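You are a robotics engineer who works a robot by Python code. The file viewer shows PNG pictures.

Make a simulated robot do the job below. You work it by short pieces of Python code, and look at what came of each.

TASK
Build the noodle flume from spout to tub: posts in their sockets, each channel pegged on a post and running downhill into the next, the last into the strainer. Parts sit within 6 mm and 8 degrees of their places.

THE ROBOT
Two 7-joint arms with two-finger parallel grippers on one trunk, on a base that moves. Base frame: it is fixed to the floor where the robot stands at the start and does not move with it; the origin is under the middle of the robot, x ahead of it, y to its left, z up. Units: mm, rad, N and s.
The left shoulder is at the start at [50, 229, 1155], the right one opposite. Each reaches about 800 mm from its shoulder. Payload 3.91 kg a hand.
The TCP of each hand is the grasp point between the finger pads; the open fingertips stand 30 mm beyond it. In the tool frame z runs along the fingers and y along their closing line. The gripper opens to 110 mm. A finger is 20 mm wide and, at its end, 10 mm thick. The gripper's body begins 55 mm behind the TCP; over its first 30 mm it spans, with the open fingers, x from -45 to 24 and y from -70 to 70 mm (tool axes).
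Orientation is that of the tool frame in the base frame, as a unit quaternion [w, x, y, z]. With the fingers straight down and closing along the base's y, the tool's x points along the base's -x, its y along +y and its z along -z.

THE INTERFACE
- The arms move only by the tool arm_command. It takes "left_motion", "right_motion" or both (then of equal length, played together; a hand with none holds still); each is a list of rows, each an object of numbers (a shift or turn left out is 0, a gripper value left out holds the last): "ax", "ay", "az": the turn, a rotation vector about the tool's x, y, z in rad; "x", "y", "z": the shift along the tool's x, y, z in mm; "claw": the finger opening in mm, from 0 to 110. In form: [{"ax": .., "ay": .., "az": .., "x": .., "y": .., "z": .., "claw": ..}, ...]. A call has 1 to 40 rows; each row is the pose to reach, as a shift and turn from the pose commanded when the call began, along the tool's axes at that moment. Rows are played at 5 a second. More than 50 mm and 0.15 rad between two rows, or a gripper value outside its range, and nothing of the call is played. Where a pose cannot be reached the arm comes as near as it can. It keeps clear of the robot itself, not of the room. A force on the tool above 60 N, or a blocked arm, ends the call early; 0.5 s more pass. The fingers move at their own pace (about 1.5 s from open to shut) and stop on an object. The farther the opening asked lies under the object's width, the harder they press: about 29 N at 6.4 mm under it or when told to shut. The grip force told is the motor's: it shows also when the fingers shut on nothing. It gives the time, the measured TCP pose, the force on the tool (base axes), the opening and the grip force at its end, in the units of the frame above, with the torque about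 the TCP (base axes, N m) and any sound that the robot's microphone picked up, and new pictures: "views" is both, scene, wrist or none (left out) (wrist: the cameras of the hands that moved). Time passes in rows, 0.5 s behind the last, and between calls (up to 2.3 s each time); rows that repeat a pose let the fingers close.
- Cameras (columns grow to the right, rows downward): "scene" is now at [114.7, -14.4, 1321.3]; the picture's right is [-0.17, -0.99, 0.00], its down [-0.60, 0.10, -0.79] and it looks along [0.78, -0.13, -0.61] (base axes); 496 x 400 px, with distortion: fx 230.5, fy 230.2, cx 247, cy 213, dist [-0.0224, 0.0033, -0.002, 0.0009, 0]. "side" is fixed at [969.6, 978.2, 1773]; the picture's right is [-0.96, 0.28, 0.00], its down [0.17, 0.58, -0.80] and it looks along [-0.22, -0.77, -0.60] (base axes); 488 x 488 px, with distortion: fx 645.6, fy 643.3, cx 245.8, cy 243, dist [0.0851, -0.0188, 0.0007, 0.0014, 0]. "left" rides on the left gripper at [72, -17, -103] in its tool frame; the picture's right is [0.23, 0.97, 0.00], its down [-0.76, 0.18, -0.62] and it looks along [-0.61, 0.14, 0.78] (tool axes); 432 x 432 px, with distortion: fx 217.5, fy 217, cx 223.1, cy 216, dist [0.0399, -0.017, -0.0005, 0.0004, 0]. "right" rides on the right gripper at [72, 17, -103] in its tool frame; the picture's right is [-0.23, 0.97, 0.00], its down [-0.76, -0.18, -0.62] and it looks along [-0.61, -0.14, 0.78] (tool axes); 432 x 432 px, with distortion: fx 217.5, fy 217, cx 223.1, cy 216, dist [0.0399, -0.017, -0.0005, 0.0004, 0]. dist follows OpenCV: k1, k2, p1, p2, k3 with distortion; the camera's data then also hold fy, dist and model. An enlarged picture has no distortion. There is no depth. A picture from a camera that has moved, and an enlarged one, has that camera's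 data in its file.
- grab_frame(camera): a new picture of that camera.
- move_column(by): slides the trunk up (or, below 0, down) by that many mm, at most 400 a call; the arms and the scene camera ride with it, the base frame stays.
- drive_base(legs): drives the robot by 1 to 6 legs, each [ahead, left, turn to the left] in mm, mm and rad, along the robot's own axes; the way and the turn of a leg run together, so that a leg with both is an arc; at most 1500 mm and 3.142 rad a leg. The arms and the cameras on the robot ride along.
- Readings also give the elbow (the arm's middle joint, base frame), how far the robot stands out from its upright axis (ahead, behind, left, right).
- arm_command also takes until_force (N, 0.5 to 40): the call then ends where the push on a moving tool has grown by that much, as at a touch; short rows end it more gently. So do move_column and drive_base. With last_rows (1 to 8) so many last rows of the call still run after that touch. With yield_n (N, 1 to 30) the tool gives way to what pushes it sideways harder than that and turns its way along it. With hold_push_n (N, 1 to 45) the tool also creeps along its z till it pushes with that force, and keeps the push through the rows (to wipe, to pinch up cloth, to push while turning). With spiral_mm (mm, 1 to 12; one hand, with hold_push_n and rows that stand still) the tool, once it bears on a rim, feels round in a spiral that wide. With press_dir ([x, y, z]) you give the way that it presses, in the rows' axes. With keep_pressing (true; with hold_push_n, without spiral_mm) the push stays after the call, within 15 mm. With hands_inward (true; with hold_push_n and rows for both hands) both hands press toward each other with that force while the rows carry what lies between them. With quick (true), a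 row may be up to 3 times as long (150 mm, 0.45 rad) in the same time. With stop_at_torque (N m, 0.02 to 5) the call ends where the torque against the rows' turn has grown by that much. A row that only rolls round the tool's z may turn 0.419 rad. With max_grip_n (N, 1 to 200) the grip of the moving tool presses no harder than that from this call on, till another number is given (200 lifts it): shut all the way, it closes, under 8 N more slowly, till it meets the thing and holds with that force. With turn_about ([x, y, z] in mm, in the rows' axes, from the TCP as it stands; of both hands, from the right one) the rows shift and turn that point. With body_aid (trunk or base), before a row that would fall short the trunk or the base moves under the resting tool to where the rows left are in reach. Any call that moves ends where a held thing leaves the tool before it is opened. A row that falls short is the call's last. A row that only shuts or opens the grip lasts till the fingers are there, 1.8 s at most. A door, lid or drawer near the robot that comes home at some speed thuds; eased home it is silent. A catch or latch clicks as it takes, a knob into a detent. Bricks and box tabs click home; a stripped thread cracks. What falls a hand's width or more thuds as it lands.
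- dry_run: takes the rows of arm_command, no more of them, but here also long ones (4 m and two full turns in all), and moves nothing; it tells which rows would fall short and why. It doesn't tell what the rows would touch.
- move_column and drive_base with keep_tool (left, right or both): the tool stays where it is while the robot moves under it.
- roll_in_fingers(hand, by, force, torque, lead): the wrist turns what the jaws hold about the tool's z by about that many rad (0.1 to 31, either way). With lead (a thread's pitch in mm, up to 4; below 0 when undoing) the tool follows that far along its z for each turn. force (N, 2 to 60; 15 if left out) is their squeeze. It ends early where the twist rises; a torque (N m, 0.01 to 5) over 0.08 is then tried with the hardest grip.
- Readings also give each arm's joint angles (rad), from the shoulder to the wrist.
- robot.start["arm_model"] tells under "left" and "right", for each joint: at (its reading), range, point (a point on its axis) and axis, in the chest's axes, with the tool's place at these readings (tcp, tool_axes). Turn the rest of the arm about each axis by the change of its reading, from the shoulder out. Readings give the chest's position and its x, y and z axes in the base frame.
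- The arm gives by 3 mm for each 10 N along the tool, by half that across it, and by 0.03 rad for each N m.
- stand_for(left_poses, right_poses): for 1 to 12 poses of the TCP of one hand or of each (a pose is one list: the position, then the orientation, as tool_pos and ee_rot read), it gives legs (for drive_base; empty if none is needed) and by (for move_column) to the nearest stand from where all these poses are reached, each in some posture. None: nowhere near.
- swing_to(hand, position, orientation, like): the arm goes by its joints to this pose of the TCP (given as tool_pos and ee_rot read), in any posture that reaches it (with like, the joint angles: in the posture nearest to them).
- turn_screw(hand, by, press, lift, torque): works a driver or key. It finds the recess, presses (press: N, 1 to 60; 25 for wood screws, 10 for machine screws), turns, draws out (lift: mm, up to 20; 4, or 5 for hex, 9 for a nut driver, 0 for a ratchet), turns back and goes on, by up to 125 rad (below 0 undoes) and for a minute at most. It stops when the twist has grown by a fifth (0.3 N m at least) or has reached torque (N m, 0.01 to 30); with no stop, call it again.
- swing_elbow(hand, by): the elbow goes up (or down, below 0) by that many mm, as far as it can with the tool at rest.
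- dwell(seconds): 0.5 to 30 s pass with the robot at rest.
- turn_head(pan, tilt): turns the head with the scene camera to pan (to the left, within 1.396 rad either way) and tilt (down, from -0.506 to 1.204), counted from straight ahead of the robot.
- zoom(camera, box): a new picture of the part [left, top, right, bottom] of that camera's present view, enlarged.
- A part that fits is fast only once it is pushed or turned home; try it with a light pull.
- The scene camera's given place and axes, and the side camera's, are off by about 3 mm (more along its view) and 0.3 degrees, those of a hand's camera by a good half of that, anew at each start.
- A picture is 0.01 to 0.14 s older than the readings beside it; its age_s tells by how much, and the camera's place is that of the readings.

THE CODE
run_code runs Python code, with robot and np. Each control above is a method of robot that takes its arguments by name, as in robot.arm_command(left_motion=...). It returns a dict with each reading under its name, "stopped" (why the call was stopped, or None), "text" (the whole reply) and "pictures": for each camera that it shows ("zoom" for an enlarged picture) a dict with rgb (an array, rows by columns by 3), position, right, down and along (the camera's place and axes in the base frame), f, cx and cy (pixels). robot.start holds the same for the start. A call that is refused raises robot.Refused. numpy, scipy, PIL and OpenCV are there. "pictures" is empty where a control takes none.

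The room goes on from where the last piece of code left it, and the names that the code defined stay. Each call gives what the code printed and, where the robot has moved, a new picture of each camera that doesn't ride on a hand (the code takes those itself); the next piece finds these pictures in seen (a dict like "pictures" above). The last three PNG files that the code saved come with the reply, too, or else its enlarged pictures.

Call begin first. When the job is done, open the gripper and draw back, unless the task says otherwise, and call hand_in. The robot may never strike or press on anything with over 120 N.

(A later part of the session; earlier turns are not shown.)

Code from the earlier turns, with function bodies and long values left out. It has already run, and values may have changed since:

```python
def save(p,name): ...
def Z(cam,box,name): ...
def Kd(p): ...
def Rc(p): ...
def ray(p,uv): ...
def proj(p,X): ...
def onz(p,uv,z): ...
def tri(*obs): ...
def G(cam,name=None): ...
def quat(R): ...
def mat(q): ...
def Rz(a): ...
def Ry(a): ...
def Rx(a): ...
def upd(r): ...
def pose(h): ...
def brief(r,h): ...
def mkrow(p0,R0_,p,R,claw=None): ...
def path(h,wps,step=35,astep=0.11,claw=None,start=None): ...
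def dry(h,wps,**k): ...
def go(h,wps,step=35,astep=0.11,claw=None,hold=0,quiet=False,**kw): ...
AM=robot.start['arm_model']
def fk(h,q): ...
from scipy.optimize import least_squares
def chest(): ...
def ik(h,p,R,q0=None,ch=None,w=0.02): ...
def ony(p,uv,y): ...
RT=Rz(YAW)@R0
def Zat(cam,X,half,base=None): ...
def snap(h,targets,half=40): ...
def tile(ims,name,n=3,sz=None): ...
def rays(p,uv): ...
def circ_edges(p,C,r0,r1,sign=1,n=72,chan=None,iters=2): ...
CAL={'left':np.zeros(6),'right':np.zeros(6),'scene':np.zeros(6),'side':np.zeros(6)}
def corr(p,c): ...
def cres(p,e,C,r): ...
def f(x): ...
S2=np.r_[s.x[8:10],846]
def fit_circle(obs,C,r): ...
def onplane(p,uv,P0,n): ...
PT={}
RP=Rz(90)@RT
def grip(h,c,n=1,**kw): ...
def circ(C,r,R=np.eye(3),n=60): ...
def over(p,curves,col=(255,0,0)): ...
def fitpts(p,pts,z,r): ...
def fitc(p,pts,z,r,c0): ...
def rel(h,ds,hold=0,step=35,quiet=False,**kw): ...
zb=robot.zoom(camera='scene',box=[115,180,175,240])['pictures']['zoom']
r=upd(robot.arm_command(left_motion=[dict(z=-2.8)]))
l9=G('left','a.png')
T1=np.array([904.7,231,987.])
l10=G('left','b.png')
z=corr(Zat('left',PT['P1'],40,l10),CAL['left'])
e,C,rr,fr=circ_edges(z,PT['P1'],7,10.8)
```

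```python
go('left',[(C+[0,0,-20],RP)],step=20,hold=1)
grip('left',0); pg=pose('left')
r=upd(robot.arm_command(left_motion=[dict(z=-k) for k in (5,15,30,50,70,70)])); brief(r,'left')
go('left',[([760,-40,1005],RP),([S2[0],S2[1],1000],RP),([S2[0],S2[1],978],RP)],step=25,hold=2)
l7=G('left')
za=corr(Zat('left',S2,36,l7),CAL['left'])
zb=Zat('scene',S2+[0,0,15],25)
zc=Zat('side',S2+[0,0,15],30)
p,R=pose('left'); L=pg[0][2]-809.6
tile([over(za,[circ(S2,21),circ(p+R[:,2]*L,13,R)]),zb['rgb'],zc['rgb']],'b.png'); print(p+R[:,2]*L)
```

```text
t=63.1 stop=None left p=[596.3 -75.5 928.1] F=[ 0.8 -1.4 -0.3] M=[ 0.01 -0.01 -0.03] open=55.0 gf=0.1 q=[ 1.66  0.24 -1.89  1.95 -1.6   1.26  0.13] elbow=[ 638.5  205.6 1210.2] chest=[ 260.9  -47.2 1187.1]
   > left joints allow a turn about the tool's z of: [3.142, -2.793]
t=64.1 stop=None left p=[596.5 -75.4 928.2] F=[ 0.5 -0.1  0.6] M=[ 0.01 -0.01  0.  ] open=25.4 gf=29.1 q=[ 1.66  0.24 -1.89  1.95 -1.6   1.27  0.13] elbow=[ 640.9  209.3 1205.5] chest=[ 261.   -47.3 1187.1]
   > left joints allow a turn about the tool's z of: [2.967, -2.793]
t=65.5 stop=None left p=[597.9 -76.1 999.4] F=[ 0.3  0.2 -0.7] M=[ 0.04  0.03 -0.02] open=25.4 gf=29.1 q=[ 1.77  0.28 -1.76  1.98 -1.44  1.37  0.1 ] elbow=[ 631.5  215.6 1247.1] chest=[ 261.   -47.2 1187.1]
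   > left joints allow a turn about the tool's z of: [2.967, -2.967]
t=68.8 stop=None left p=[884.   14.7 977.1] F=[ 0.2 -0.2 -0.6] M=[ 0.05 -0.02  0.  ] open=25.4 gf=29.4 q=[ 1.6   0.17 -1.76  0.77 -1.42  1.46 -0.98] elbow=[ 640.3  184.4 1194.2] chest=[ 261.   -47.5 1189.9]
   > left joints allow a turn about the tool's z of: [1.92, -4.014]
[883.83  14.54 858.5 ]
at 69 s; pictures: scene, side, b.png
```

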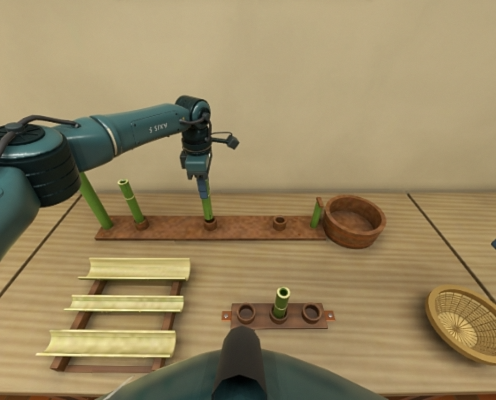

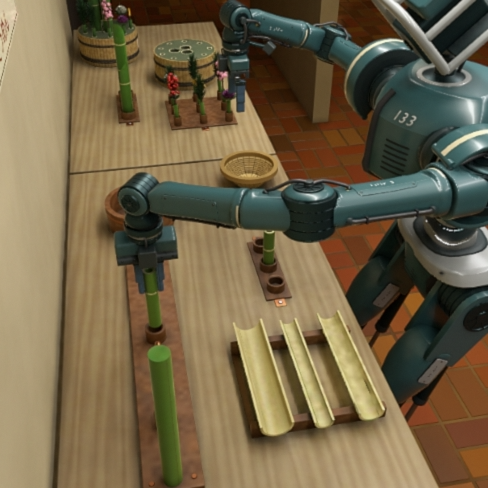

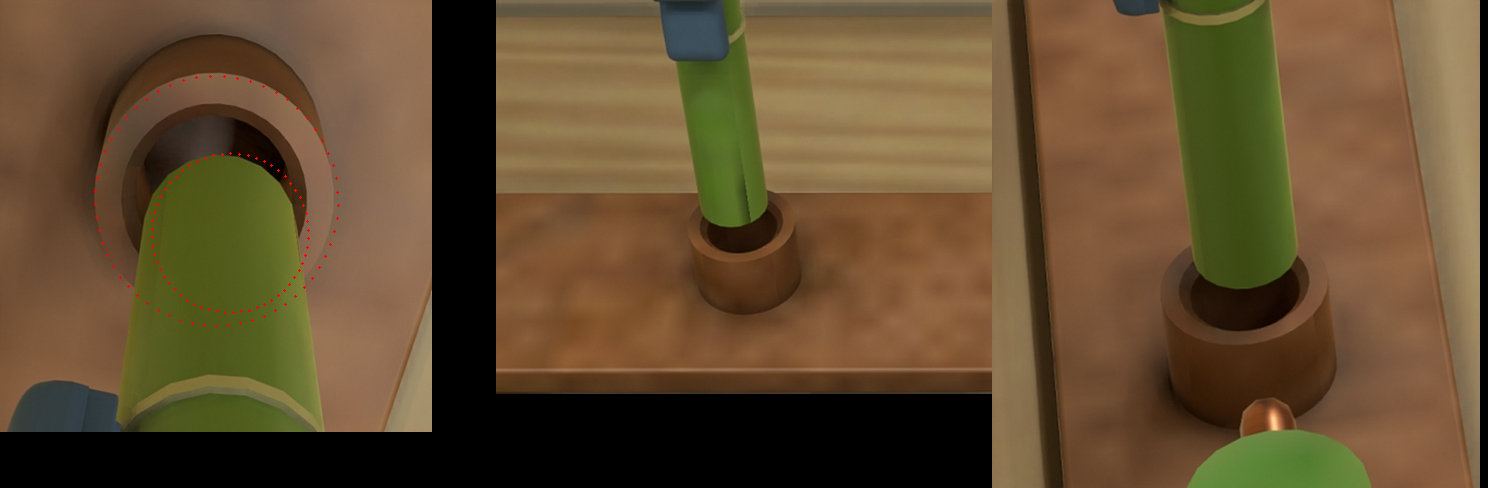

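```python
a,_=fitc(za,[(214,72),(334,195),(95,195),(135,103),(298,105)],846,21,S2); print(a,_)
b,_=fitc(za,[(218,155),(146,210),(293,205),(170,171),(265,169)],858.5,13,S2); print(b,_)
d=a-b; print(d)
rel('left',[[d[0],d[1],-4]],hold=1)
rel('left',[[0,0,-50]],step=3,until_force=6)
```

```text
[886.47  13.64] [-0.01 -0.4  -0.28 -0.05  0.13]
[885.4  14.9] [-0.1  -0.11  0.02  0.19 -0.02]
[ 1.06 -1.27]
t=69.5 stop=None left p=[887.8  13.  973.6] F=[-0.6  0.8 -0.2] M=[-0.05 -0.04  0.01] open=25.4 gf=29.5 q=[ 1.59  0.16 -1.76  0.75 -1.42  1.46 -0.99] elbow=[ 639.4  181.7 1193.4] chest=[ 261.   -47.4 1189.9]
   > left joints allow a turn about the tool's z of: [1.92, -4.014]
t=73.1 stop=stopped in row 16 (left hand): the force on the tool changed by as much as was asked; the commanded pose now lies on the row's line, as far along as the tool got left p=[886.9  14.7 936.6] F=[ 0.3 -0.5  0.6] M=[ 0.01 -0.02  0.05] open=25.4 gf=29.0 q=[ 1.53  0.15 -1.77  0.72 -1.44  1.4  -1.  ] elbow=[ 639.4  176.8 1174.7] chest=[ 260.9  -47.5 1189.8]
   > left joints allow a turn about the tool's z of: [1.92, -4.014]
   > stopped in row 16 (left hand): the force on the tool changed by as much as was asked; the commanded pose now lies on the row's line, as far along as the tool got
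at 73 s; pictures: scene, side
```

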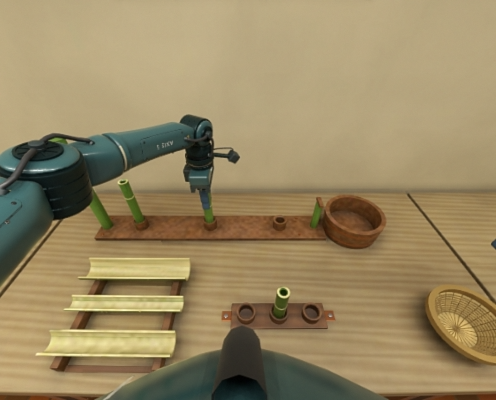

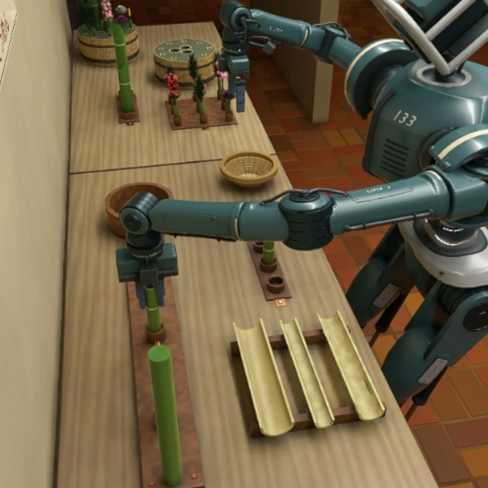

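```python
grip('left',60)
rel('left',[[0,0,25],[-3,-10,70]],step=20,hold=1)
T2=np.array([886.5,14.3,956.5])
z=corr(Zat('left',T2,40),CAL['left']); e,C,rr,fr=circ_edges(z,T2,7,10.8); print(C,rr,fr)
go('left',[([800,60,1080],RP),([640,230,1100],RP)],claw=90)
views=[]
S3=np.array([868.,-201,846]); T3d={'S3':S3}
go('right',[([700,-350,1080],Rz(-45)@RT),([840,-200,1000],Rz(-20)@RT)],hold=2); snap('right',T3d)
go('right',[([840,-190,1000],Rz(-90)@RT)],hold=2); snap('right',T3d)
go('right',[([835,-200,1000],Rz(-180)@RT)],hold=2); snap('right',T3d)
go('right',[([835,-180,1000],Rz(-270)@RT)],hold=2); snap('right',T3d)
tile([v['pic']['rgb'] for v in views],'a.png',4)
```

```text
t=73.9 stop=None left p=[886.9  14.8 936.5] F=[-0.5 -0.1 -0.7] M=[ 0.    0.02 -0.04] open=60.2 gf=0.1 q=[ 1.53  0.15 -1.78  0.72 -1.44  1.4  -1.  ] elbow=[ 640.2  175.6 1172.4] chest=[ 261.   -47.5 1189.9]
   > left joints allow a turn about the tool's z of: [1.92, -4.014]
t=75.5 stop=None left p=[ 883.7    4.8 1005.5] F=[-1.  -1.2  0.9] M=[ 0.05 -0.01 -0.03] open=60.2 gf=0.0 q=[ 1.65  0.15 -1.74  0.76 -1.41  1.51 -0.97] elbow=[ 637.5  176.3 1208.6] chest=[ 261.1  -47.4 1189.9]
   > left joints allow a turn about the tool's z of: [1.92, -4.014]
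[887.32  12.34 956.5 ] 8.764231537742756 1.0
t=78.1 stop=None left p=[ 641.5  230.4 1098.8] F=[-0.2 -0.6 -0.6] M=[-0.03 -0.01  0.03] open=90.1 gf=0.1 q=[ 1.94  1.28 -1.64  2.13 -1.33  1.75 -0.7 ] elbow=[ 456.3  459.2 1229.7] chest=[ 260.6  -46.8 1192.8]
   > left joints allow a turn about the tool's z of: [2.269, -3.665]
t=80.9 stop=None right p=[ 766.  -278.7 1044.6] F=[0.3 0.6 0.2] M=[ 0.   -0.02  0.  ] open=109.9 gf=0.1 q=[-1.15  2.56  1.07  1.49 -1.2   1.35 -1.78] elbow=[ 527.9 -455.6 1288.4] chest=[ 259.8  -47.7 1189.7]
   > right hand out of reach, approached as far as the arm can: row 12 (row 12: joint 1, 2 at its end (1 is at the shoulder); short by 22.0 mm and 0.035 rad)
   > right joints allow a turn about the tool's z of: [4.712, -1.222]
t=81.4 stop=None right p=[ 766.8 -278.6 1043.2] F=[ 1.1 -0.3  0.1] M=[-0.02  0.02 -0.01] open=109.9 gf=0.0 q=[-1.15  2.57  1.07  1.49 -1.19  1.35 -1.77] elbow=[ 527.9 -455.6 1288.4] chest=[ 260.1  -47.9 1189.6]
   > right hand out of reach, approached as far as the arm can: row 1 (row 1: joint 1, 2 at its end (1 is at the shoulder); short by 13.0 mm and 0.087 rad)
   > right joints allow a turn about the tool's z of: [4.712, -1.222]
t=81.9 stop=None right p=[ 766.7 -277.9 1042.4] F=[0.  0.1 0.6] M=[-0.01  0.01 -0.04] open=109.9 gf=0.0 q=[-1.15  2.57  1.06  1.49 -1.19  1.34 -1.72] elbow=[ 527.8 -452.8 1289.4] chest=[ 260.1  -47.8 1189.6]
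   > right hand out of reach, approached as far as the arm can: row 1 (row 1: joint 1, 2 at its end (1 is at the shoulder); short by 4.0 mm and 0.052 rad)
   > right joints allow a turn about the tool's z of: [4.712, -1.222]
t=82.3 stop=None right p=[ 765.8 -277.5 1040.3] F=[-0.1 -0.3 -0.6] M=[-0.03 -0.03 -0.01] open=109.9 gf=0.0 q=[-1.15  2.56  1.06  1.5  -1.2   1.33 -1.76] elbow=[ 524.6 -456.9 1288.2] chest=[ 259.9  -48.  1189.6]
   > right hand out of reach, approached as far as the arm can: row 1 (row 1: joint 1, 2 at its end (1 is at the shoulder); short by 5.0 mm and 0.052 rad)
   > right joints allow a turn about the tool's z of: [4.712, -1.222]
at 82 s; pictures: scene, side, a.png
```

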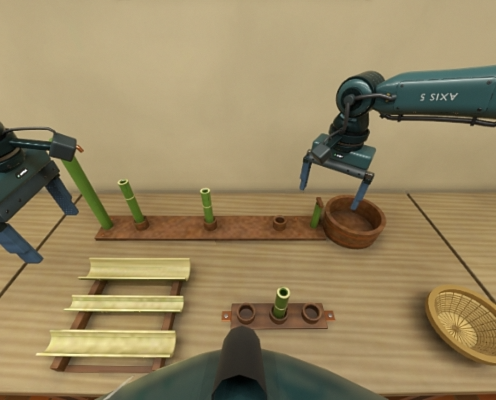

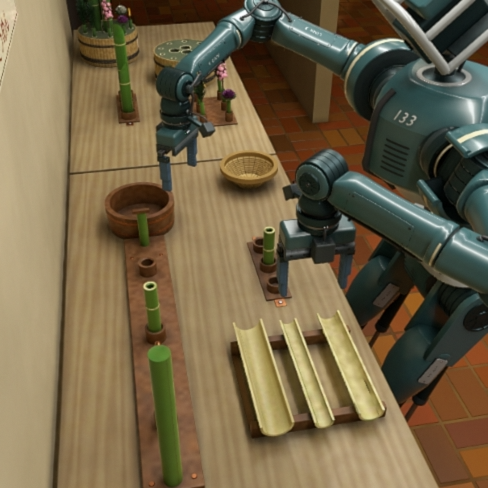

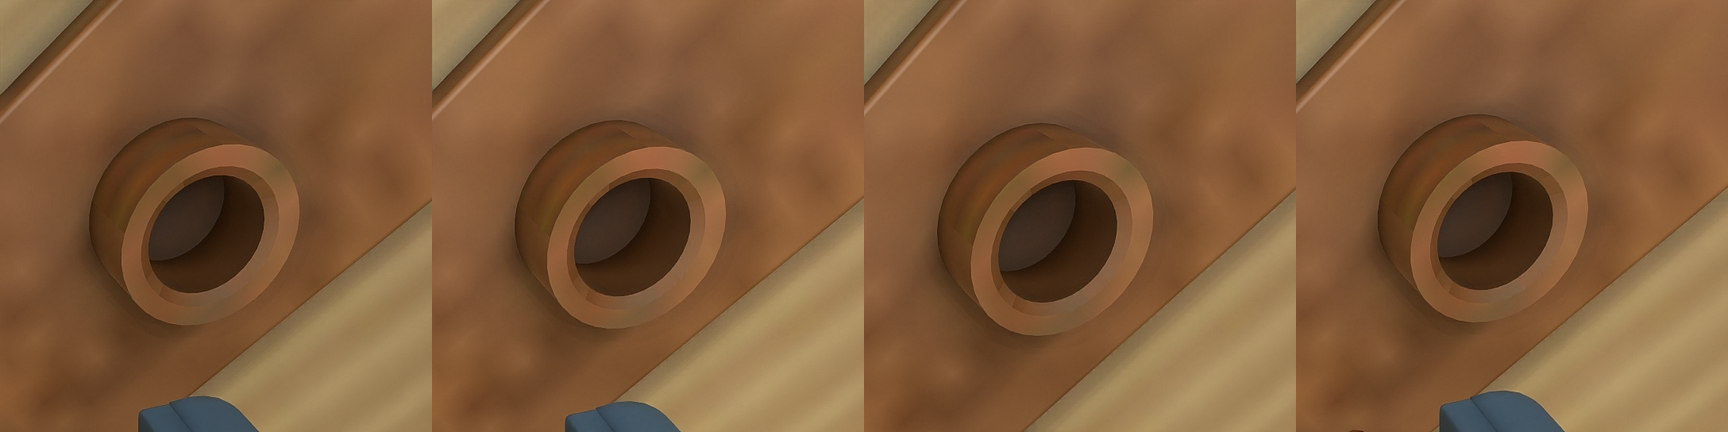

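```python
def iks(h,p,R,n=40,ch=None,seed=0):
    rg=np.array(AM[h]['range']); rng=np.random.default_rng(seed); out=[]
    for i in range(n):
        q,ep,er,el=ik(h,p,R,q0=rg[:,0]+(0.15+0.7*rng.random(7))*(rg[:,1]-rg[:,0]),ch=ch,w=0.005)
        if ep<1.5 and er<0.5: out.append((np.minimum(q-rg[:,0],rg[:,1]-q).min(),q,el))
    out.sort(key=lambda t:-t[0]); return out
for m,q,el in iks('right',[766,-278,1080],Rz(-90)@RT,60)[:14]: print(round(m,2),q,el)
```

```text
0.53 [ 1.99  0.59 -1.96  1.46 -1.21  1.47 -0.79] [ 525.27 -456.76 1292.04]
0.51 [ 1.96  0.6  -1.92  1.46  1.9  -1.5   2.36] [ 526.35 -458.94 1285.57]
0.47 [ 1.91  0.61 -1.84  1.46 -1.29  1.54 -0.76] [ 528.44 -462.25 1273.44]
0.45 [ 1.89  0.61 -1.81  1.46 -1.31  1.56 -0.76] [ 529.19 -463.24 1269.04]
0.43 [ 1.86  0.62 -1.76  1.46 -1.33  1.58 -0.75] [ 530.31 -464.53 1262.42]
0.41 [ 1.85  0.62 -1.73  1.46 -1.35  1.6  -0.75] [ 531.09 -465.26 1257.86]
0.4 [ 1.83  0.62 -1.71  1.46  1.78 -1.61  2.4 ] [ 531.68 -465.79 1254.22]
0.39 [ 1.83  0.62 -1.7   1.46 -1.37  1.61 -0.75] [ 531.83 -465.85 1253.53]
0.36 [ 1.78  0.63 -1.63  1.46 -1.41  1.65 -0.74] [ 533.63 -466.85 1242.88]
0.35 [ 1.77  0.63 -1.61  1.46 -1.42  1.66 -0.74] [ 534.1  -467.01 1240.14]
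0.35 [ 1.77  0.63 -1.61  1.46  1.72 -1.66  2.4 ] [ 534.06 -467.04 1240.23]
0.32 [ 1.74  0.63 -1.57  1.46  1.69 -1.69  2.41] [ 535.28 -467.27 1232.99]
0.32 [ 1.73  0.63 -1.56  1.46  1.69 -1.69  2.41] [ 535.48 -467.27 1231.81]
0.25 [ 1.66  0.63 -1.45  1.46  1.62 -1.75  2.41] [ 538.36 -466.56 1214.78]
at 82 s; pictures: none, as the robot has not moved
```

```python
_go=go
def go(h,wps,**k):
    r=_go(h,wps,**k)
    if 'out of reach' in r['text']: raise RuntimeError('fell short')
    return r
go('right',[([600,-500,1150],Rz(-60)@RT)])
sol=iks('right',[640,-450,1150],Rz(-90)@RT,40)
for m,q,el in sol[:8]: print(round(m,2),q,el)
q,ep,er,el=ik('right',[640,-450,1150],Rz(-90)@RT,q0=[2.0,1.1,-1.7,1.8,-1.2,1.7,-1.0]); print(q,ep,er,el)
r=upd(robot.swing_to(hand='right',position=[640,-450,1150],orientation=quat(Rz(-90)@RT),like=[float(a) for a in q])); brief(r,'right')
```

```text
t=84.6 stop=None right p=[ 599.5 -498.5 1153.5] F=[-0.4 -0.1  1. ] M=[-0.04  0.02  0.01] open=109.9 gf=0.1 q=[-0.54  1.82  0.88  1.81 -1.28  1.84 -1.66] elbow=[ 322.2 -580.5 1261. ] chest=[ 260.1  -47.9 1189.8]
   > right joints allow a turn about the tool's z of: [4.712, -1.222]
0.45 [-0.43  2.11  0.58  1.78 -1.08  1.55 -1.1 ] [ 355.35 -546.7  1336.06]
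0.45 [-0.43  2.11  0.58  1.78 -1.08  1.55 -1.1 ] [ 355.4  -546.81 1335.83]
0.42 [-0.47  2.08  0.65  1.78 -1.11  1.58 -1.08] [ 357.17 -551.09 1326.88]
0.42 [-0.39  2.15  0.51  1.78  2.1  -1.52  2.02] [ 353.5  -541.02 1346.69]
0.38 [-0.36  2.18  0.45  1.78  2.13 -1.48  2.  ] [ 351.99 -534.6  1357.46]
0.38 [-0.54  2.04  0.75  1.78  2.   -1.63  2.08] [ 360.07 -556.61 1313.83]
0.16 [-0.25  2.4   0.17  1.78 -0.79  1.29 -1.29] [ 350.45 -492.28 1408.97]
0.14 [ 2.06  1.21 -1.68  1.78  1.81 -1.87  2.16] [ 381.29 -571.94 1247.21]
[ 2.08  1.21 -1.71  1.78 -1.32  1.86 -0.98] 0.0024170118590465845 0.0006567256632115376 [ 380.41 -571.74 1249.56]
t=89.8 stop=None right p=[ 639.8 -450.2 1148.4] F=[0.5 1.  0.1] M=[-0.02  0.02  0.02] open=109.9 gf=0.0 q=[ 1.98  1.22 -1.61  1.78 -1.35  1.89 -0.98] elbow=[ 383.8 -571.8 1243. ] chest=[ 260.6  -46.3 1192.5]
at 90 s; pictures: scene, side
```

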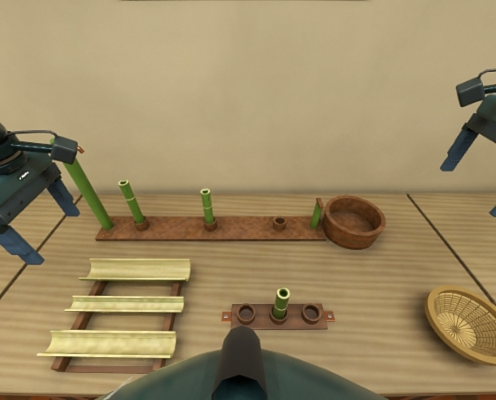

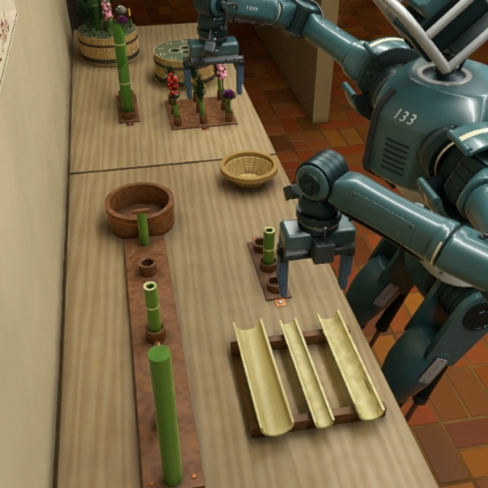

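```python
views=views[:1]
go('right',[([780,-280,1060],Rz(-60)@RT),([840,-200,995],Rz(-10)@RT)],hold=2); snap('right',T3d)
go('right',[([840,-190,995],Rz(-90)@RT)],hold=2); snap('right',T3d)
go('right',[([845,-200,995],Rz(-180)@RT)],hold=2); snap('right',T3d)
go('right',[([845,-190,995],Rz(-270)@RT)],hold=2); snap('right',T3d)
tile([v['pic']['rgb'] for v in views],'a.png',3)
```

```text
t=93.4 stop=None right p=[ 839.5 -199.   996.3] F=[ 0.2 -0.4  0.6] M=[0.02 0.01 0.01] open=109.9 gf=0.1 q=[ 1.62  0.26 -1.67  1.   -1.49  1.51 -2.23] elbow=[ 589.6 -365.4 1197.8] chest=[ 259.8  -46.7 1188. ]
   > right joints allow a turn about the tool's z of: [5.236, -0.698]
t=96.4 stop=None right p=[ 840.4 -190.6  995.3] F=[-0.1  0.   0.5] M=[ 0.   -0.02  0.02] open=109.9 gf=0.1 q=[ 1.65  0.23 -1.74  0.98 -1.42  1.49 -0.83] elbow=[ 591.8 -353.4 1208.4] chest=[ 260.9  -46.  1185.5]
   > right joints allow a turn about the tool's z of: [3.84, -2.094]
t=99.9 stop=None right p=[ 845.7 -201.   995. ] F=[ 0.3  0.7 -0.1] M=[-0.02 -0.01 -0.02] open=109.9 gf=0.1 q=[ 1.67  0.24 -1.78  0.96 -1.39  1.47  0.7 ] elbow=[ 587.7 -356.6 1212.1] chest=[ 260.9  -46.  1185.5]
   > right joints allow a turn about the tool's z of: [2.269, -3.665]
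t=103.4 stop=None right p=[ 844.8 -189.7  995.2] F=[ 0.8 -0.2 -1.1] M=[-0.01 -0.01  0.01] open=109.9 gf=0.1 q=[ 1.69  0.2  -1.83  0.95 -1.34  1.45  2.28] elbow=[ 593.6 -347.4 1218.8] chest=[ 260.9  -46.  1185.5]
   > right joints allow a turn about the tool's z of: [0.698, -5.236]
at 103 s; pictures: scene, side, a.png
```

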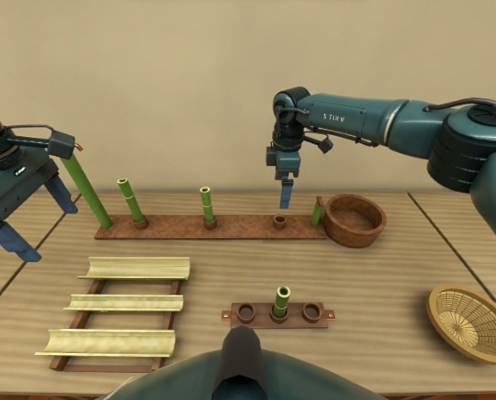

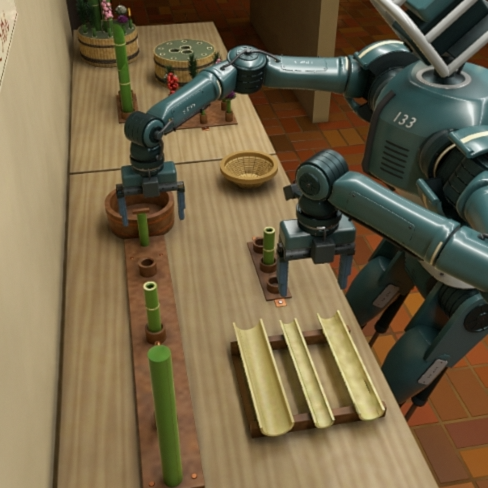

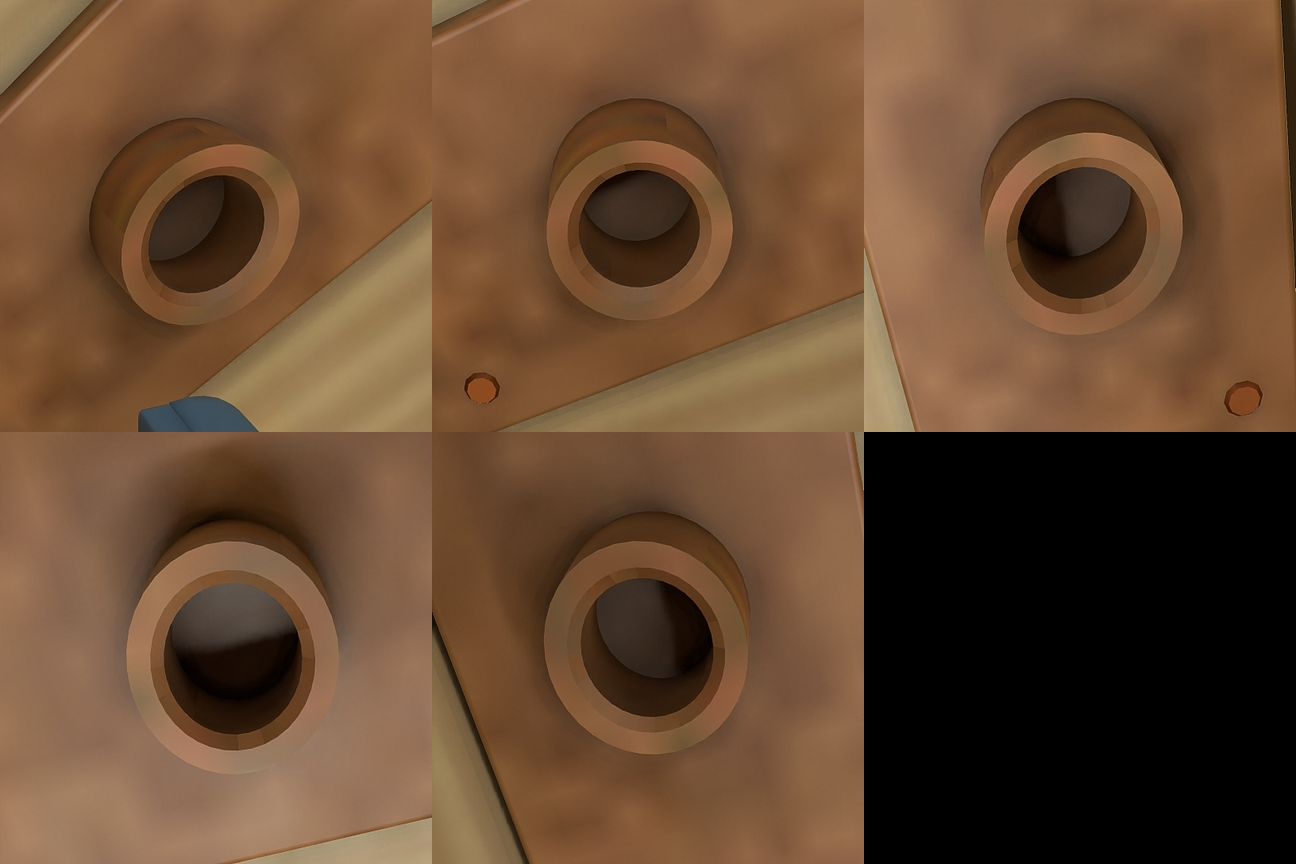

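```python
for v,uv in zip(views,[(207,234),(207,228),(218,232),(233,226),(214,215)]):
    v['e'],C,rr,fr=circ_edges(v['pic'],onz(v['pic'],uv,841.5),11.5,15.3); print(v['nm'],C,rr,fr)
RQ=Rz(-90)@RT
go('right',[([720,-190,1020],Rz(-180)@RT),(PT['P2']+[0,0,75],Rz(-180)@RT)],hold=2); snap('right',{'P2':PT['P2']})
go('right',[(PT['P2']+[0,0,55],RQ)],claw=55,hold=2); snap('right',{'P2':PT['P2']})
tile([v['pic']['rgb'] for v in views[-2:]],'a.png',3)
```

```text
S3 [ 870.91 -206.08  841.5 ] 13.769038770064215 0.9027777777777778
S3 [ 871.4 -205.7  841.5] 13.753259435634739 1.0
S3 [ 866.87 -206.24  841.5 ] 13.725254952496181 1.0
S3 [ 864.28 -202.07  841.5 ] 13.78605239937601 0.9583333333333334
S3 [ 870.18 -200.07  841.5 ] 13.724108115162293 1.0
t=107.8 stop=None right p=[ 591.5 -152.1  991.3] F=[ 0.1 -0.3  0.4] M=[-0.02  0.02 -0.01] open=109.9 gf=0.0 q=[ 1.76  0.54 -1.79  2.15 -1.51  1.39  1.58] elbow=[ 547.5 -444.3 1237.3] chest=[ 260.2  -47.  1189.6]
   > right joints allow a turn about the tool's z of: [1.396, -4.538]
t=111.3 stop=None right p=[ 592.3 -148.7  971.2] F=[-0.9 -1.  -0.2] M=[ 0.01  0.01 -0.03] open=55.0 gf=0.0 q=[ 1.7   0.53 -1.81  2.14 -1.57  1.37  0.02] elbow=[ 553.6 -440.7 1223.8] chest=[ 259.4  -46.1 1192. ]
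   > right joints allow a turn about the tool's z of: [2.967, -2.967]
at 111 s; pictures: scene, side, a.png
```

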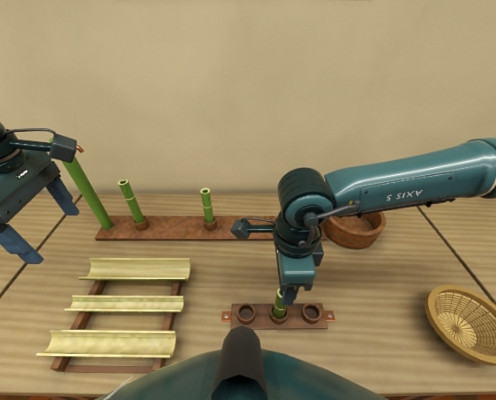

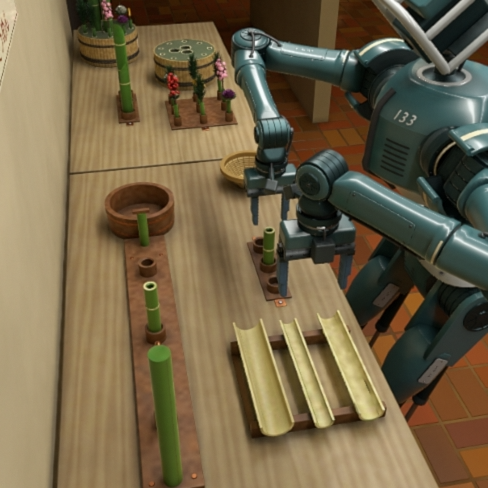

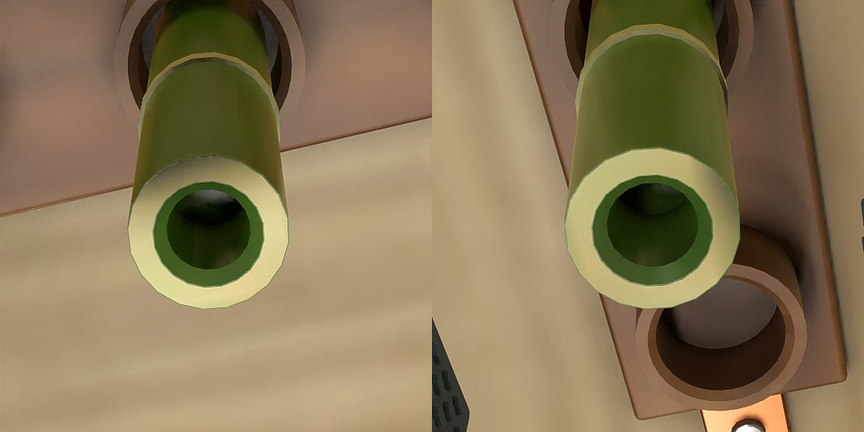

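```python
for v,uv in zip(views[-2:],[(209,234),(220,230)]):
    v['e'],C,rr,fr=circ_edges(v['pic'],onz(v['pic'],uv,917),7,10.8); print(v['nm'],C,rr,fr)
def f(x):
    res=[x[:3]/2*0.7,x[3:6]/3*0.7,(x[8:10]-PT['P2'][:2])*0.7]
    for v in views:
        C,r=(np.r_[x[6:8],841.5],13.65) if v['nm']=='S3' else (np.r_[x[8:10],917],8.72)
        res.append(cres(corr(v['pic'],x[:6]),v['e'],C,r)/np.sqrt(len(v['e'])/2))
    return np.concatenate(res)
s=least_squares(f,np.r_[np.zeros(6),S3[:2],PT['P2'][:2]]); print(s.x,np.sqrt(2*s.cost))
CAL['right']=s.x[:6].copy(); S3=np.r_[s.x[6:8],846]
for v in views:
    p=corr(v['pic'],CAL['right'])
    _,C,rr,fr=circ_edges(p,np.r_[S3[:2],841.5],11.5,15.3) if v['nm']=='S3' else circ_edges(p,np.r_[s.x[8:10],917],7,10.8); print(v['nm'],C,rr,fr)
go('right',[(C+[0,0,-18],RQ)],step=20,hold=1)
grip('right',0); pg=pose('right')
r=upd(robot.arm_command(right_motion=[dict(z=-k) for k in (5,15,30,50,70,70)])); brief(r,'right')
go('right',[([760,-185,975],RQ),([S3[0],S3[1],970],RQ),([S3[0],S3[1],948],RQ)],step=25,hold=2)
l7=G('right')
za=corr(Zat('right',S3,40,l7),CAL['right'])
zb=Zat('scene',S3+[0,0,15],25)
zc=Zat('side',S3+[0,0,15],30)
p,R=pose('right'); L=pg[0][2]-809.6
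tile([over(za,[circ(S3,21),circ(p+R[:,2]*L,13,R)]),zb['rgb'],zc['rgb']],'b.png'); print(p+R[:,2]*L)
```

```text
P2 [ 589.1  -148.75  917.  ] 8.76314608371773 1.0
P2 [ 591.19 -153.53  917.  ] 8.782708723529534 1.0
[   0.37   -2.72   -0.84    2.31    0.12   -0.21  868.2  -203.33  592.35 -150.39] 1.7796571908716756
S3 [ 868.46 -203.26  841.5 ] 13.713042278852493 0.875
S3 [ 868.23 -203.65  841.5 ] 13.677513046499183 1.0
S3 [ 868.23 -202.85  841.5 ] 13.653632428228331 1.0
S3 [ 867.48 -203.52  841.5 ] 13.724852305749879 0.9583333333333334
S3 [ 868.62 -203.32  841.5 ] 13.657009902125559 1.0
P2 [ 592.39 -150.23  917.  ] 8.697079641351301 1.0
P2 [ 592.66 -150.2   917.  ] 8.706981740735484 1.0
t=112.8 stop=None right p=[ 591.9 -151.6  900. ] F=[-0.2  0.2  0.8] M=[0.   0.01 0.  ] open=55.0 gf=0.1 q=[ 1.56  0.51 -1.92  2.09 -1.76  1.27  0.04] elbow=[ 557.1 -438.1 1180.1] chest=[ 260.4  -46.9 1189.6]
   > right joints allow a turn about the tool's z of: [2.967, -2.967]
t=113.7 stop=None right p=[ 591.7 -151.7  899.9] F=[-0.5  0.  -0.1] M=[-0.01 -0.01 -0.02] open=25.0 gf=29.5 q=[ 1.56  0.51 -1.92  2.09 -1.76  1.27  0.04] elbow=[ 557.1 -438.1 1180.1] chest=[ 260.2  -47.  1189.7]
   > right joints allow a turn about the tool's z of: [2.967, -2.967]
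t=115.1 stop=None right p=[ 592.4 -151.8  968.5] F=[-0.2  0.1 -0.6] M=[-0.01 -0.01 -0.03] open=25.0 gf=29.4 q=[ 1.7   0.54 -1.81  2.14 -1.57  1.36  0.02] elbow=[ 551.  -445.9 1219.3] chest=[ 259.7  -45.5 1191.8]
   > right joints allow a turn about the tool's z of: [2.967, -2.967]
t=118.2 stop=None right p=[ 868.  -204.4  949.1] F=[ 0.   0.1 -1. ] M=[-0.01 -0.01  0.  ] open=25.0 gf=29.1 q=[ 1.54  0.14 -1.75  0.73 -1.46  1.43 -0.98] elbow=[ 596.9 -327.4 1178.6] chest=[ 259.6  -45.6 1192.1]
   > right joints allow a turn about the tool's z of: [4.014, -1.92]
[ 868.11 -204.79  858.8 ]
at 118 s; pictures: scene, side, b.png
```

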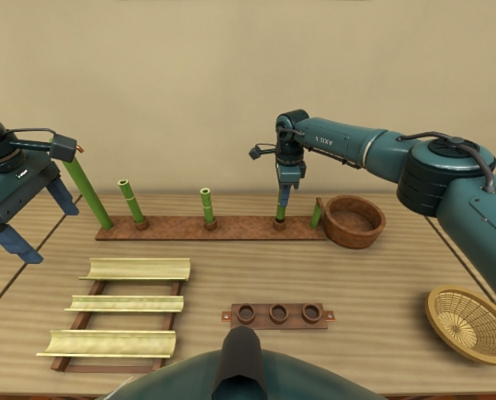

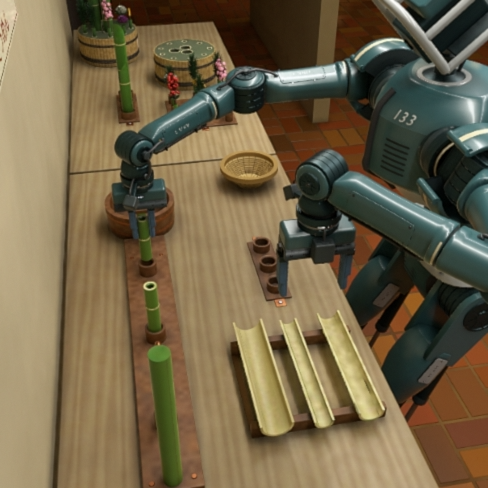

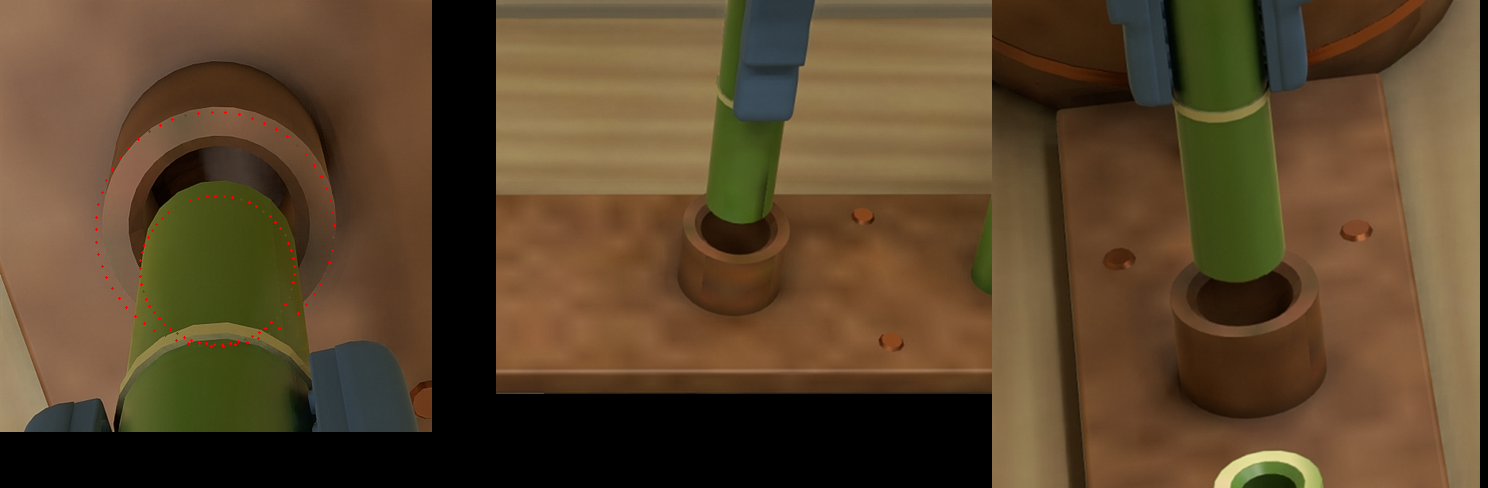

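```python
a,_=fitc(za,[(219,106),(336,222),(102,222),(140,138),(300,139)],846,21,S3); print(a,_)
b,_=fitc(za,[(220,181),(147,232),(293,230),(172,197),(268,196)],858.8,13,S3); print(b,_)
d=a-b; print(d)
rel('right',[[d[0],d[1],-4]],hold=1)
rel('right',[[0,0,-50]],step=3,until_force=6)
print(pose('right')[0][2]-pg[0][2])
```

```text
[ 869.17 -202.88] [ 0.22 -0.42 -0.38 -0.13 -0.06]
[ 869.44 -202.68] [-0.05 -0.02 -0.04  0.02  0.06]
[-0.27 -0.21]
t=118.8 stop=None right p=[ 866.8 -203.7  944. ] F=[-0.2  0.2 -0.6] M=[-0.02  0.01 -0.01] open=25.0 gf=29.3 q=[ 1.54  0.14 -1.75  0.73 -1.46  1.42 -0.99] elbow=[ 600.3 -330.2 1174.2] chest=[ 259.8  -45.6 1192.1]
   > right joints allow a turn about the tool's z of: [4.014, -1.92]
t=122.5 stop=stopped in row 16 (right hand): the force on the tool changed by as much as was asked; the commanded pose now lies on the row's line, as far along as the tool got right p=[ 867.4 -202.6  906.8] F=[-0.1  0.5  1.4] M=[ 0.01 -0.01 -0.02] open=25.0 gf=28.7 q=[ 1.47  0.12 -1.76  0.68 -1.48  1.36 -1.01] elbow=[ 595.6 -320.2 1157.9] chest=[ 259.6  -45.6 1192. ]
   > right joints allow a turn about the tool's z of: [4.014, -1.92]
   > stopped in row 16 (right hand): the force on the tool changed by as much as was asked; the commanded pose now lies on the row's line, as far along as the tool got
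6.899999999999977
at 122 s; pictures: scene, side
```

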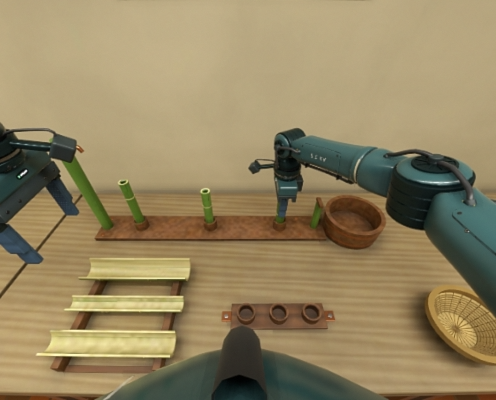

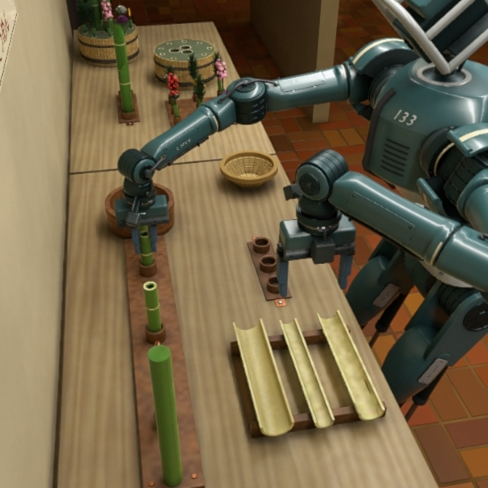

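```python
grip('right',60)
rel('right',[[0,0,30],[0,0,85]],step=20,hold=1)
T3=np.array([867.8,-203,925.])
z=corr(Zat('right',T3,40),CAL['right']); e,C,rr,fr=circ_edges(z,T3,7,10.8); print(C,rr,fr)
def GC(h,name=None):
    return corr(G(h,name),CAL[h])
go('right',[([850,-400,1050],RQ)],claw=110,hold=2)
t1=corr(robot.zoom(camera='right',box=[100,0,340,240])['pictures']['zoom'],CAL['right'])
go('right',[([845,-420,1050],Rz(-180)@RT)],hold=2)
t2=corr(robot.zoom(camera='right',box=[60,0,340,280])['pictures']['zoom'],CAL['right'])
go('right',[([540,-560,1020],Rz(-180)@RT)],hold=2)
u1=corr(robot.zoom(camera='right',box=[100,0,340,240])['pictures']['zoom'],CAL['right'])
tile([t1['rgb'],t2['rgb'],u1['rgb']],'a.png')
```

```text
t=123.2 stop=None right p=[ 867.4 -202.6  906.7] F=[-0.2  0.3  0.7] M=[ 0.03 -0.02 -0.02] open=60.2 gf=0.1 q=[ 1.47  0.12 -1.76  0.68 -1.48  1.36 -1.01] elbow=[ 595.6 -320.2 1157.9] chest=[ 259.7  -45.6 1192.1]
   > right joints allow a turn about the tool's z of: [4.014, -1.92]
t=124.8 stop=None right p=[ 866.6 -202.6  991.5] F=[-0.1 -0.2  0.3] M=[-0.01  0.01  0.05] open=60.2 gf=0.1 q=[ 1.61  0.15 -1.72  0.76 -1.45  1.5  -0.97] elbow=[ 598.9 -331.7 1200.9] chest=[ 259.8  -45.6 1192.1]
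   > right joints allow a turn about the tool's z of: [4.014, -1.92]
[ 868.23 -201.81  925.  ] 8.811964224446465 1.0
t=126.5 stop=None right p=[ 851.3 -400.8 1049.1] F=[0.5 0.7 0.1] M=[-0.01  0.02 -0.01] open=110.2 gf=0.0 q=[ 1.7   0.53 -1.69  0.81 -1.45  1.61 -1.29] elbow=[ 556.4 -437.5 1226.2] chest=[ 259.8  -45.4 1192.1]
   > right joints allow a turn about the tool's z of: [4.363, -1.571]
t=130.0 stop=None right p=[ 845.8 -420.1 1050. ] F=[ 0.6 -0.5  0.1] M=[ 0.01  0.04 -0.04] open=110.2 gf=0.0 q=[ 1.71  0.57 -1.73  0.83 -1.43  1.6   0.26] elbow=[ 548.6 -451.4 1230.3] chest=[ 260.3  -47.8 1195.6]
   > right joints allow a turn about the tool's z of: [2.793, -3.142]
t=132.6 stop=None right p=[ 540.6 -559.9 1019.4] F=[-0.5  0.4  0. ] M=[ 0.03  0.   -0.02] open=110.2 gf=0.1 q=[ 1.74  1.71 -1.68  1.95 -1.57  1.64  0.24] elbow=[ 243.1 -588.4 1187.5] chest=[ 260.7  -47.7 1195.6]
   > right joints allow a turn about the tool's z of: [2.618, -3.142]
at 133 s; pictures: scene, side, a.png
```

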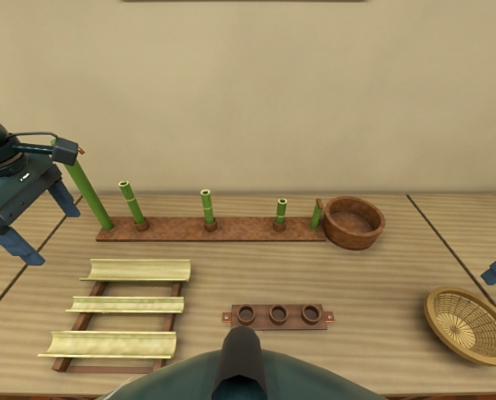

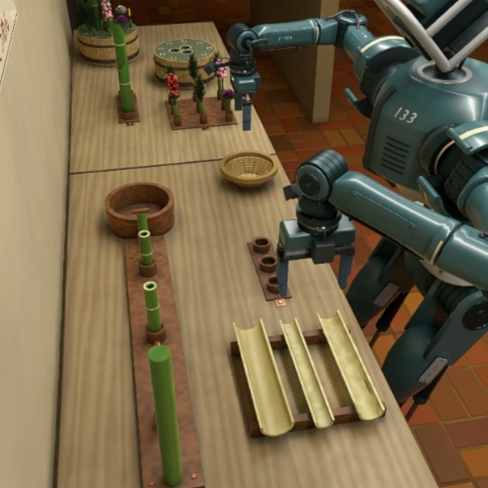

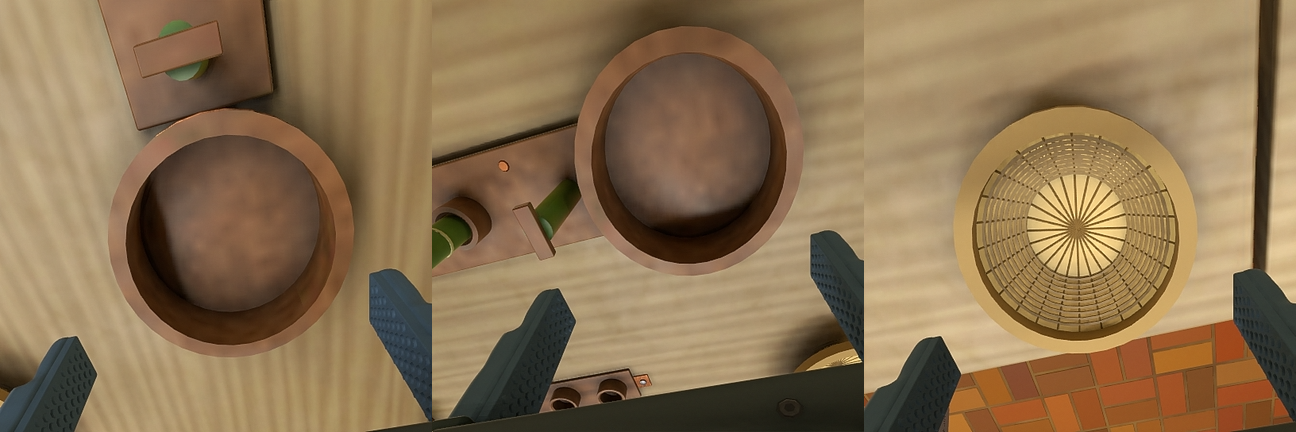

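```python
o1=[(t1,np.array([(108,240),(232,108),(354,225),(235,357)],float)),(t2,np.array([(142,152),(258,26),(371,148),(258,276)],float))]
x,rms=fit_circle(o1,[848,-428,868],85); print('tub outer',x,rms)
obs=[]
for t in (t1,t2):
    e,C,rr,fr=circ_edges(t,x[:3],x[3]-18,x[3]-8); print(C,rr,fr); obs.append((t,e))
xt,rms=fit_circle(obs,x[:3],70); print('tub inner',xt,rms)
print('rest',[tri((t1,a),(t2,b)) for a,b in [((133,46),(81,209)),((217,21),(107,260)),((222,54),(122,254)),((142,78),(98,203))]])
go('right',[([560,-540,1000],Rz(-90)@RT)],hold=2)
u2=corr(robot.zoom(camera='right',box=[100,0,380,280])['pictures']['zoom'],CAL['right'])
u3=robot.zoom(camera='side',box=[208,135,288,200])['pictures']['zoom']
tile([u2['rgb'],u3['rgb']],'a.png')
```

```text
tub outer [ 849.62 -427.46  867.16   88.11] 0.40281290312215795
[ 849.61 -427.42  867.16] 75.34159780685867 0.9166666666666666
[ 849.66 -427.91  867.16] 75.32719733349866 0.9583333333333334
tub inner [ 849.44 -427.83  866.03   75.64] 0.17447437232783156
rest [(array([ 858.29, -303.34,  905.91]), array([19.02, 19.02])), (array([ 866.26, -320.27,  956.6 ]), array([15.25, 15.25])), (array([ 865.34, -329.25,  951.85]), array([15.06, 15.06])), (array([ 857.09, -315.35,  902.18]), array([19.39, 19.39]))]
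t=136.0 stop=None right p=[ 559.1 -540.9 1001.1] F=[ 0.3 -0.2  0. ] M=[0.   0.01 0.02] open=110.2 gf=0.1 q=[ 1.63  1.65 -1.63  1.96 -1.57  1.57 -1.27] elbow=[ 261.9 -588.3 1190.5] chest=[ 261.3  -47.4 1192.1]
   > right joints allow a turn about the tool's z of: [4.189, -1.745]
at 136 s; pictures: scene, side, a.png
```

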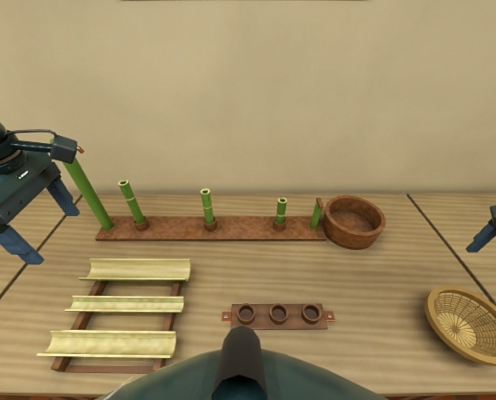

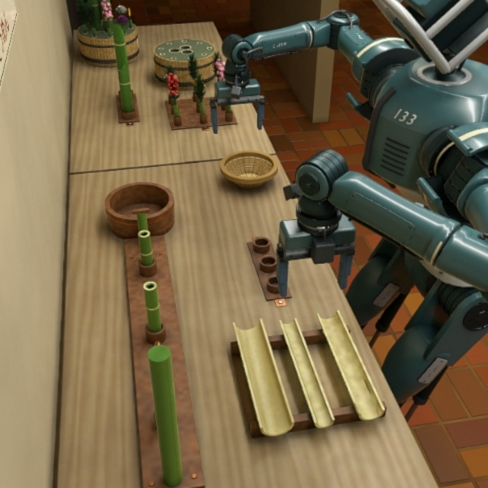

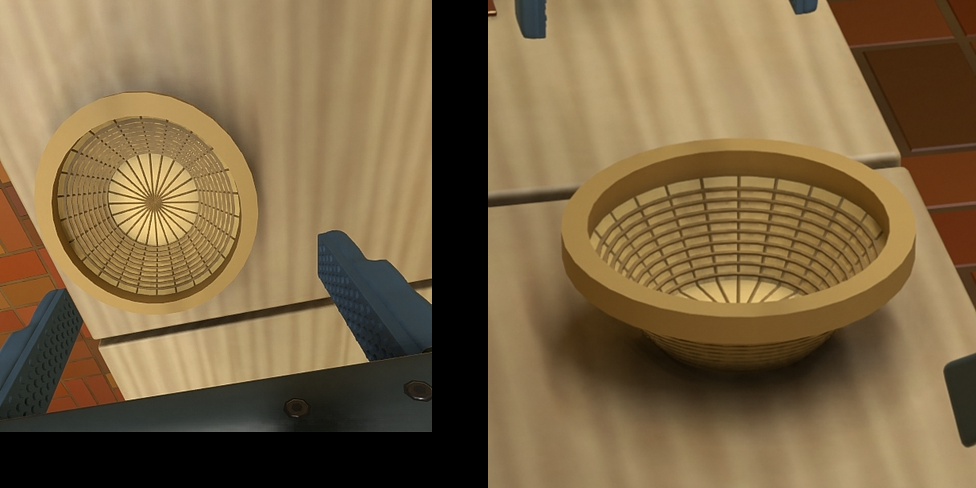

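```python
oo=[(u1,np.array([(90,225),(212,106),(333,232),(212,353)],float)),(u2,np.array([(35,195),(140,92),(258,210),(155,314)],float)),(u3,np.array([(562-488,232),(738-488,138),(916-488,225),(740-488,315)],float))]
xo,rms=fit_circle(oo[:2],[523,-552,850],80); print('outer',xo,rms)
oi=[(u1,np.array([(108,232),(212,132),(315,235),(212,340)],float)),(u2,np.array([(53,205),(143,116),(242,212),(155,302)],float))]
xi,rms=fit_circle(oi,[523,-552,850],70); print('inner',xi,rms)
print('bottom',tri((u1,(213,228)),(u2,(154,200))))
print('bottom r',np.linalg.norm(onz(u1,(163,226),805)-onz(u1,(263,226),805))/2)
a=onz(u3,(740-488,315),851); print(a, onplane(u3,(740-488,333),a,[0.2,1,0]))
print('rest',[tri((t1,a),(t2,b)) for a,b in [((133,46),(107,260)),((217,21),(81,209)),((222,54),(98,203)),((142,78),(122,254))]])
tile([over(u1,[circ(xo[:3],xo[3]),circ(xi[:3],xi[3])]),over(u2,[circ(xo[:3],xo[3]),circ(xi[:3],xi[3])]),over(u3,[circ(xo[:3],xo[3]),circ(xi[:3],xi[3])])],'a.png')
```

```text
outer [ 523.25 -548.62  853.36   81.77] 0.2601191305504431
inner [ 523.65 -548.58  853.94   69.57] 0.4281243616943198
bottom (array([ 522.64, -548.22,  795.41]), array([0.36, 0.36]))
bottom r 38.776138228746774
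[ 540.9  -483.09  851.  ] [ 540.87 -483.08  841.56]
rest [(array([ 840.27, -304.69,  915.05]), array([0.18, 0.18])), (array([ 879.13, -308.32,  913.27]), array([0.35, 0.35])), (array([ 878.  , -319.51,  908.56]), array([0.19, 0.19])), (array([ 839.16, -316.08,  910.96]), array([0.32, 0.32]))]
at 136 s; pictures: a.png
```

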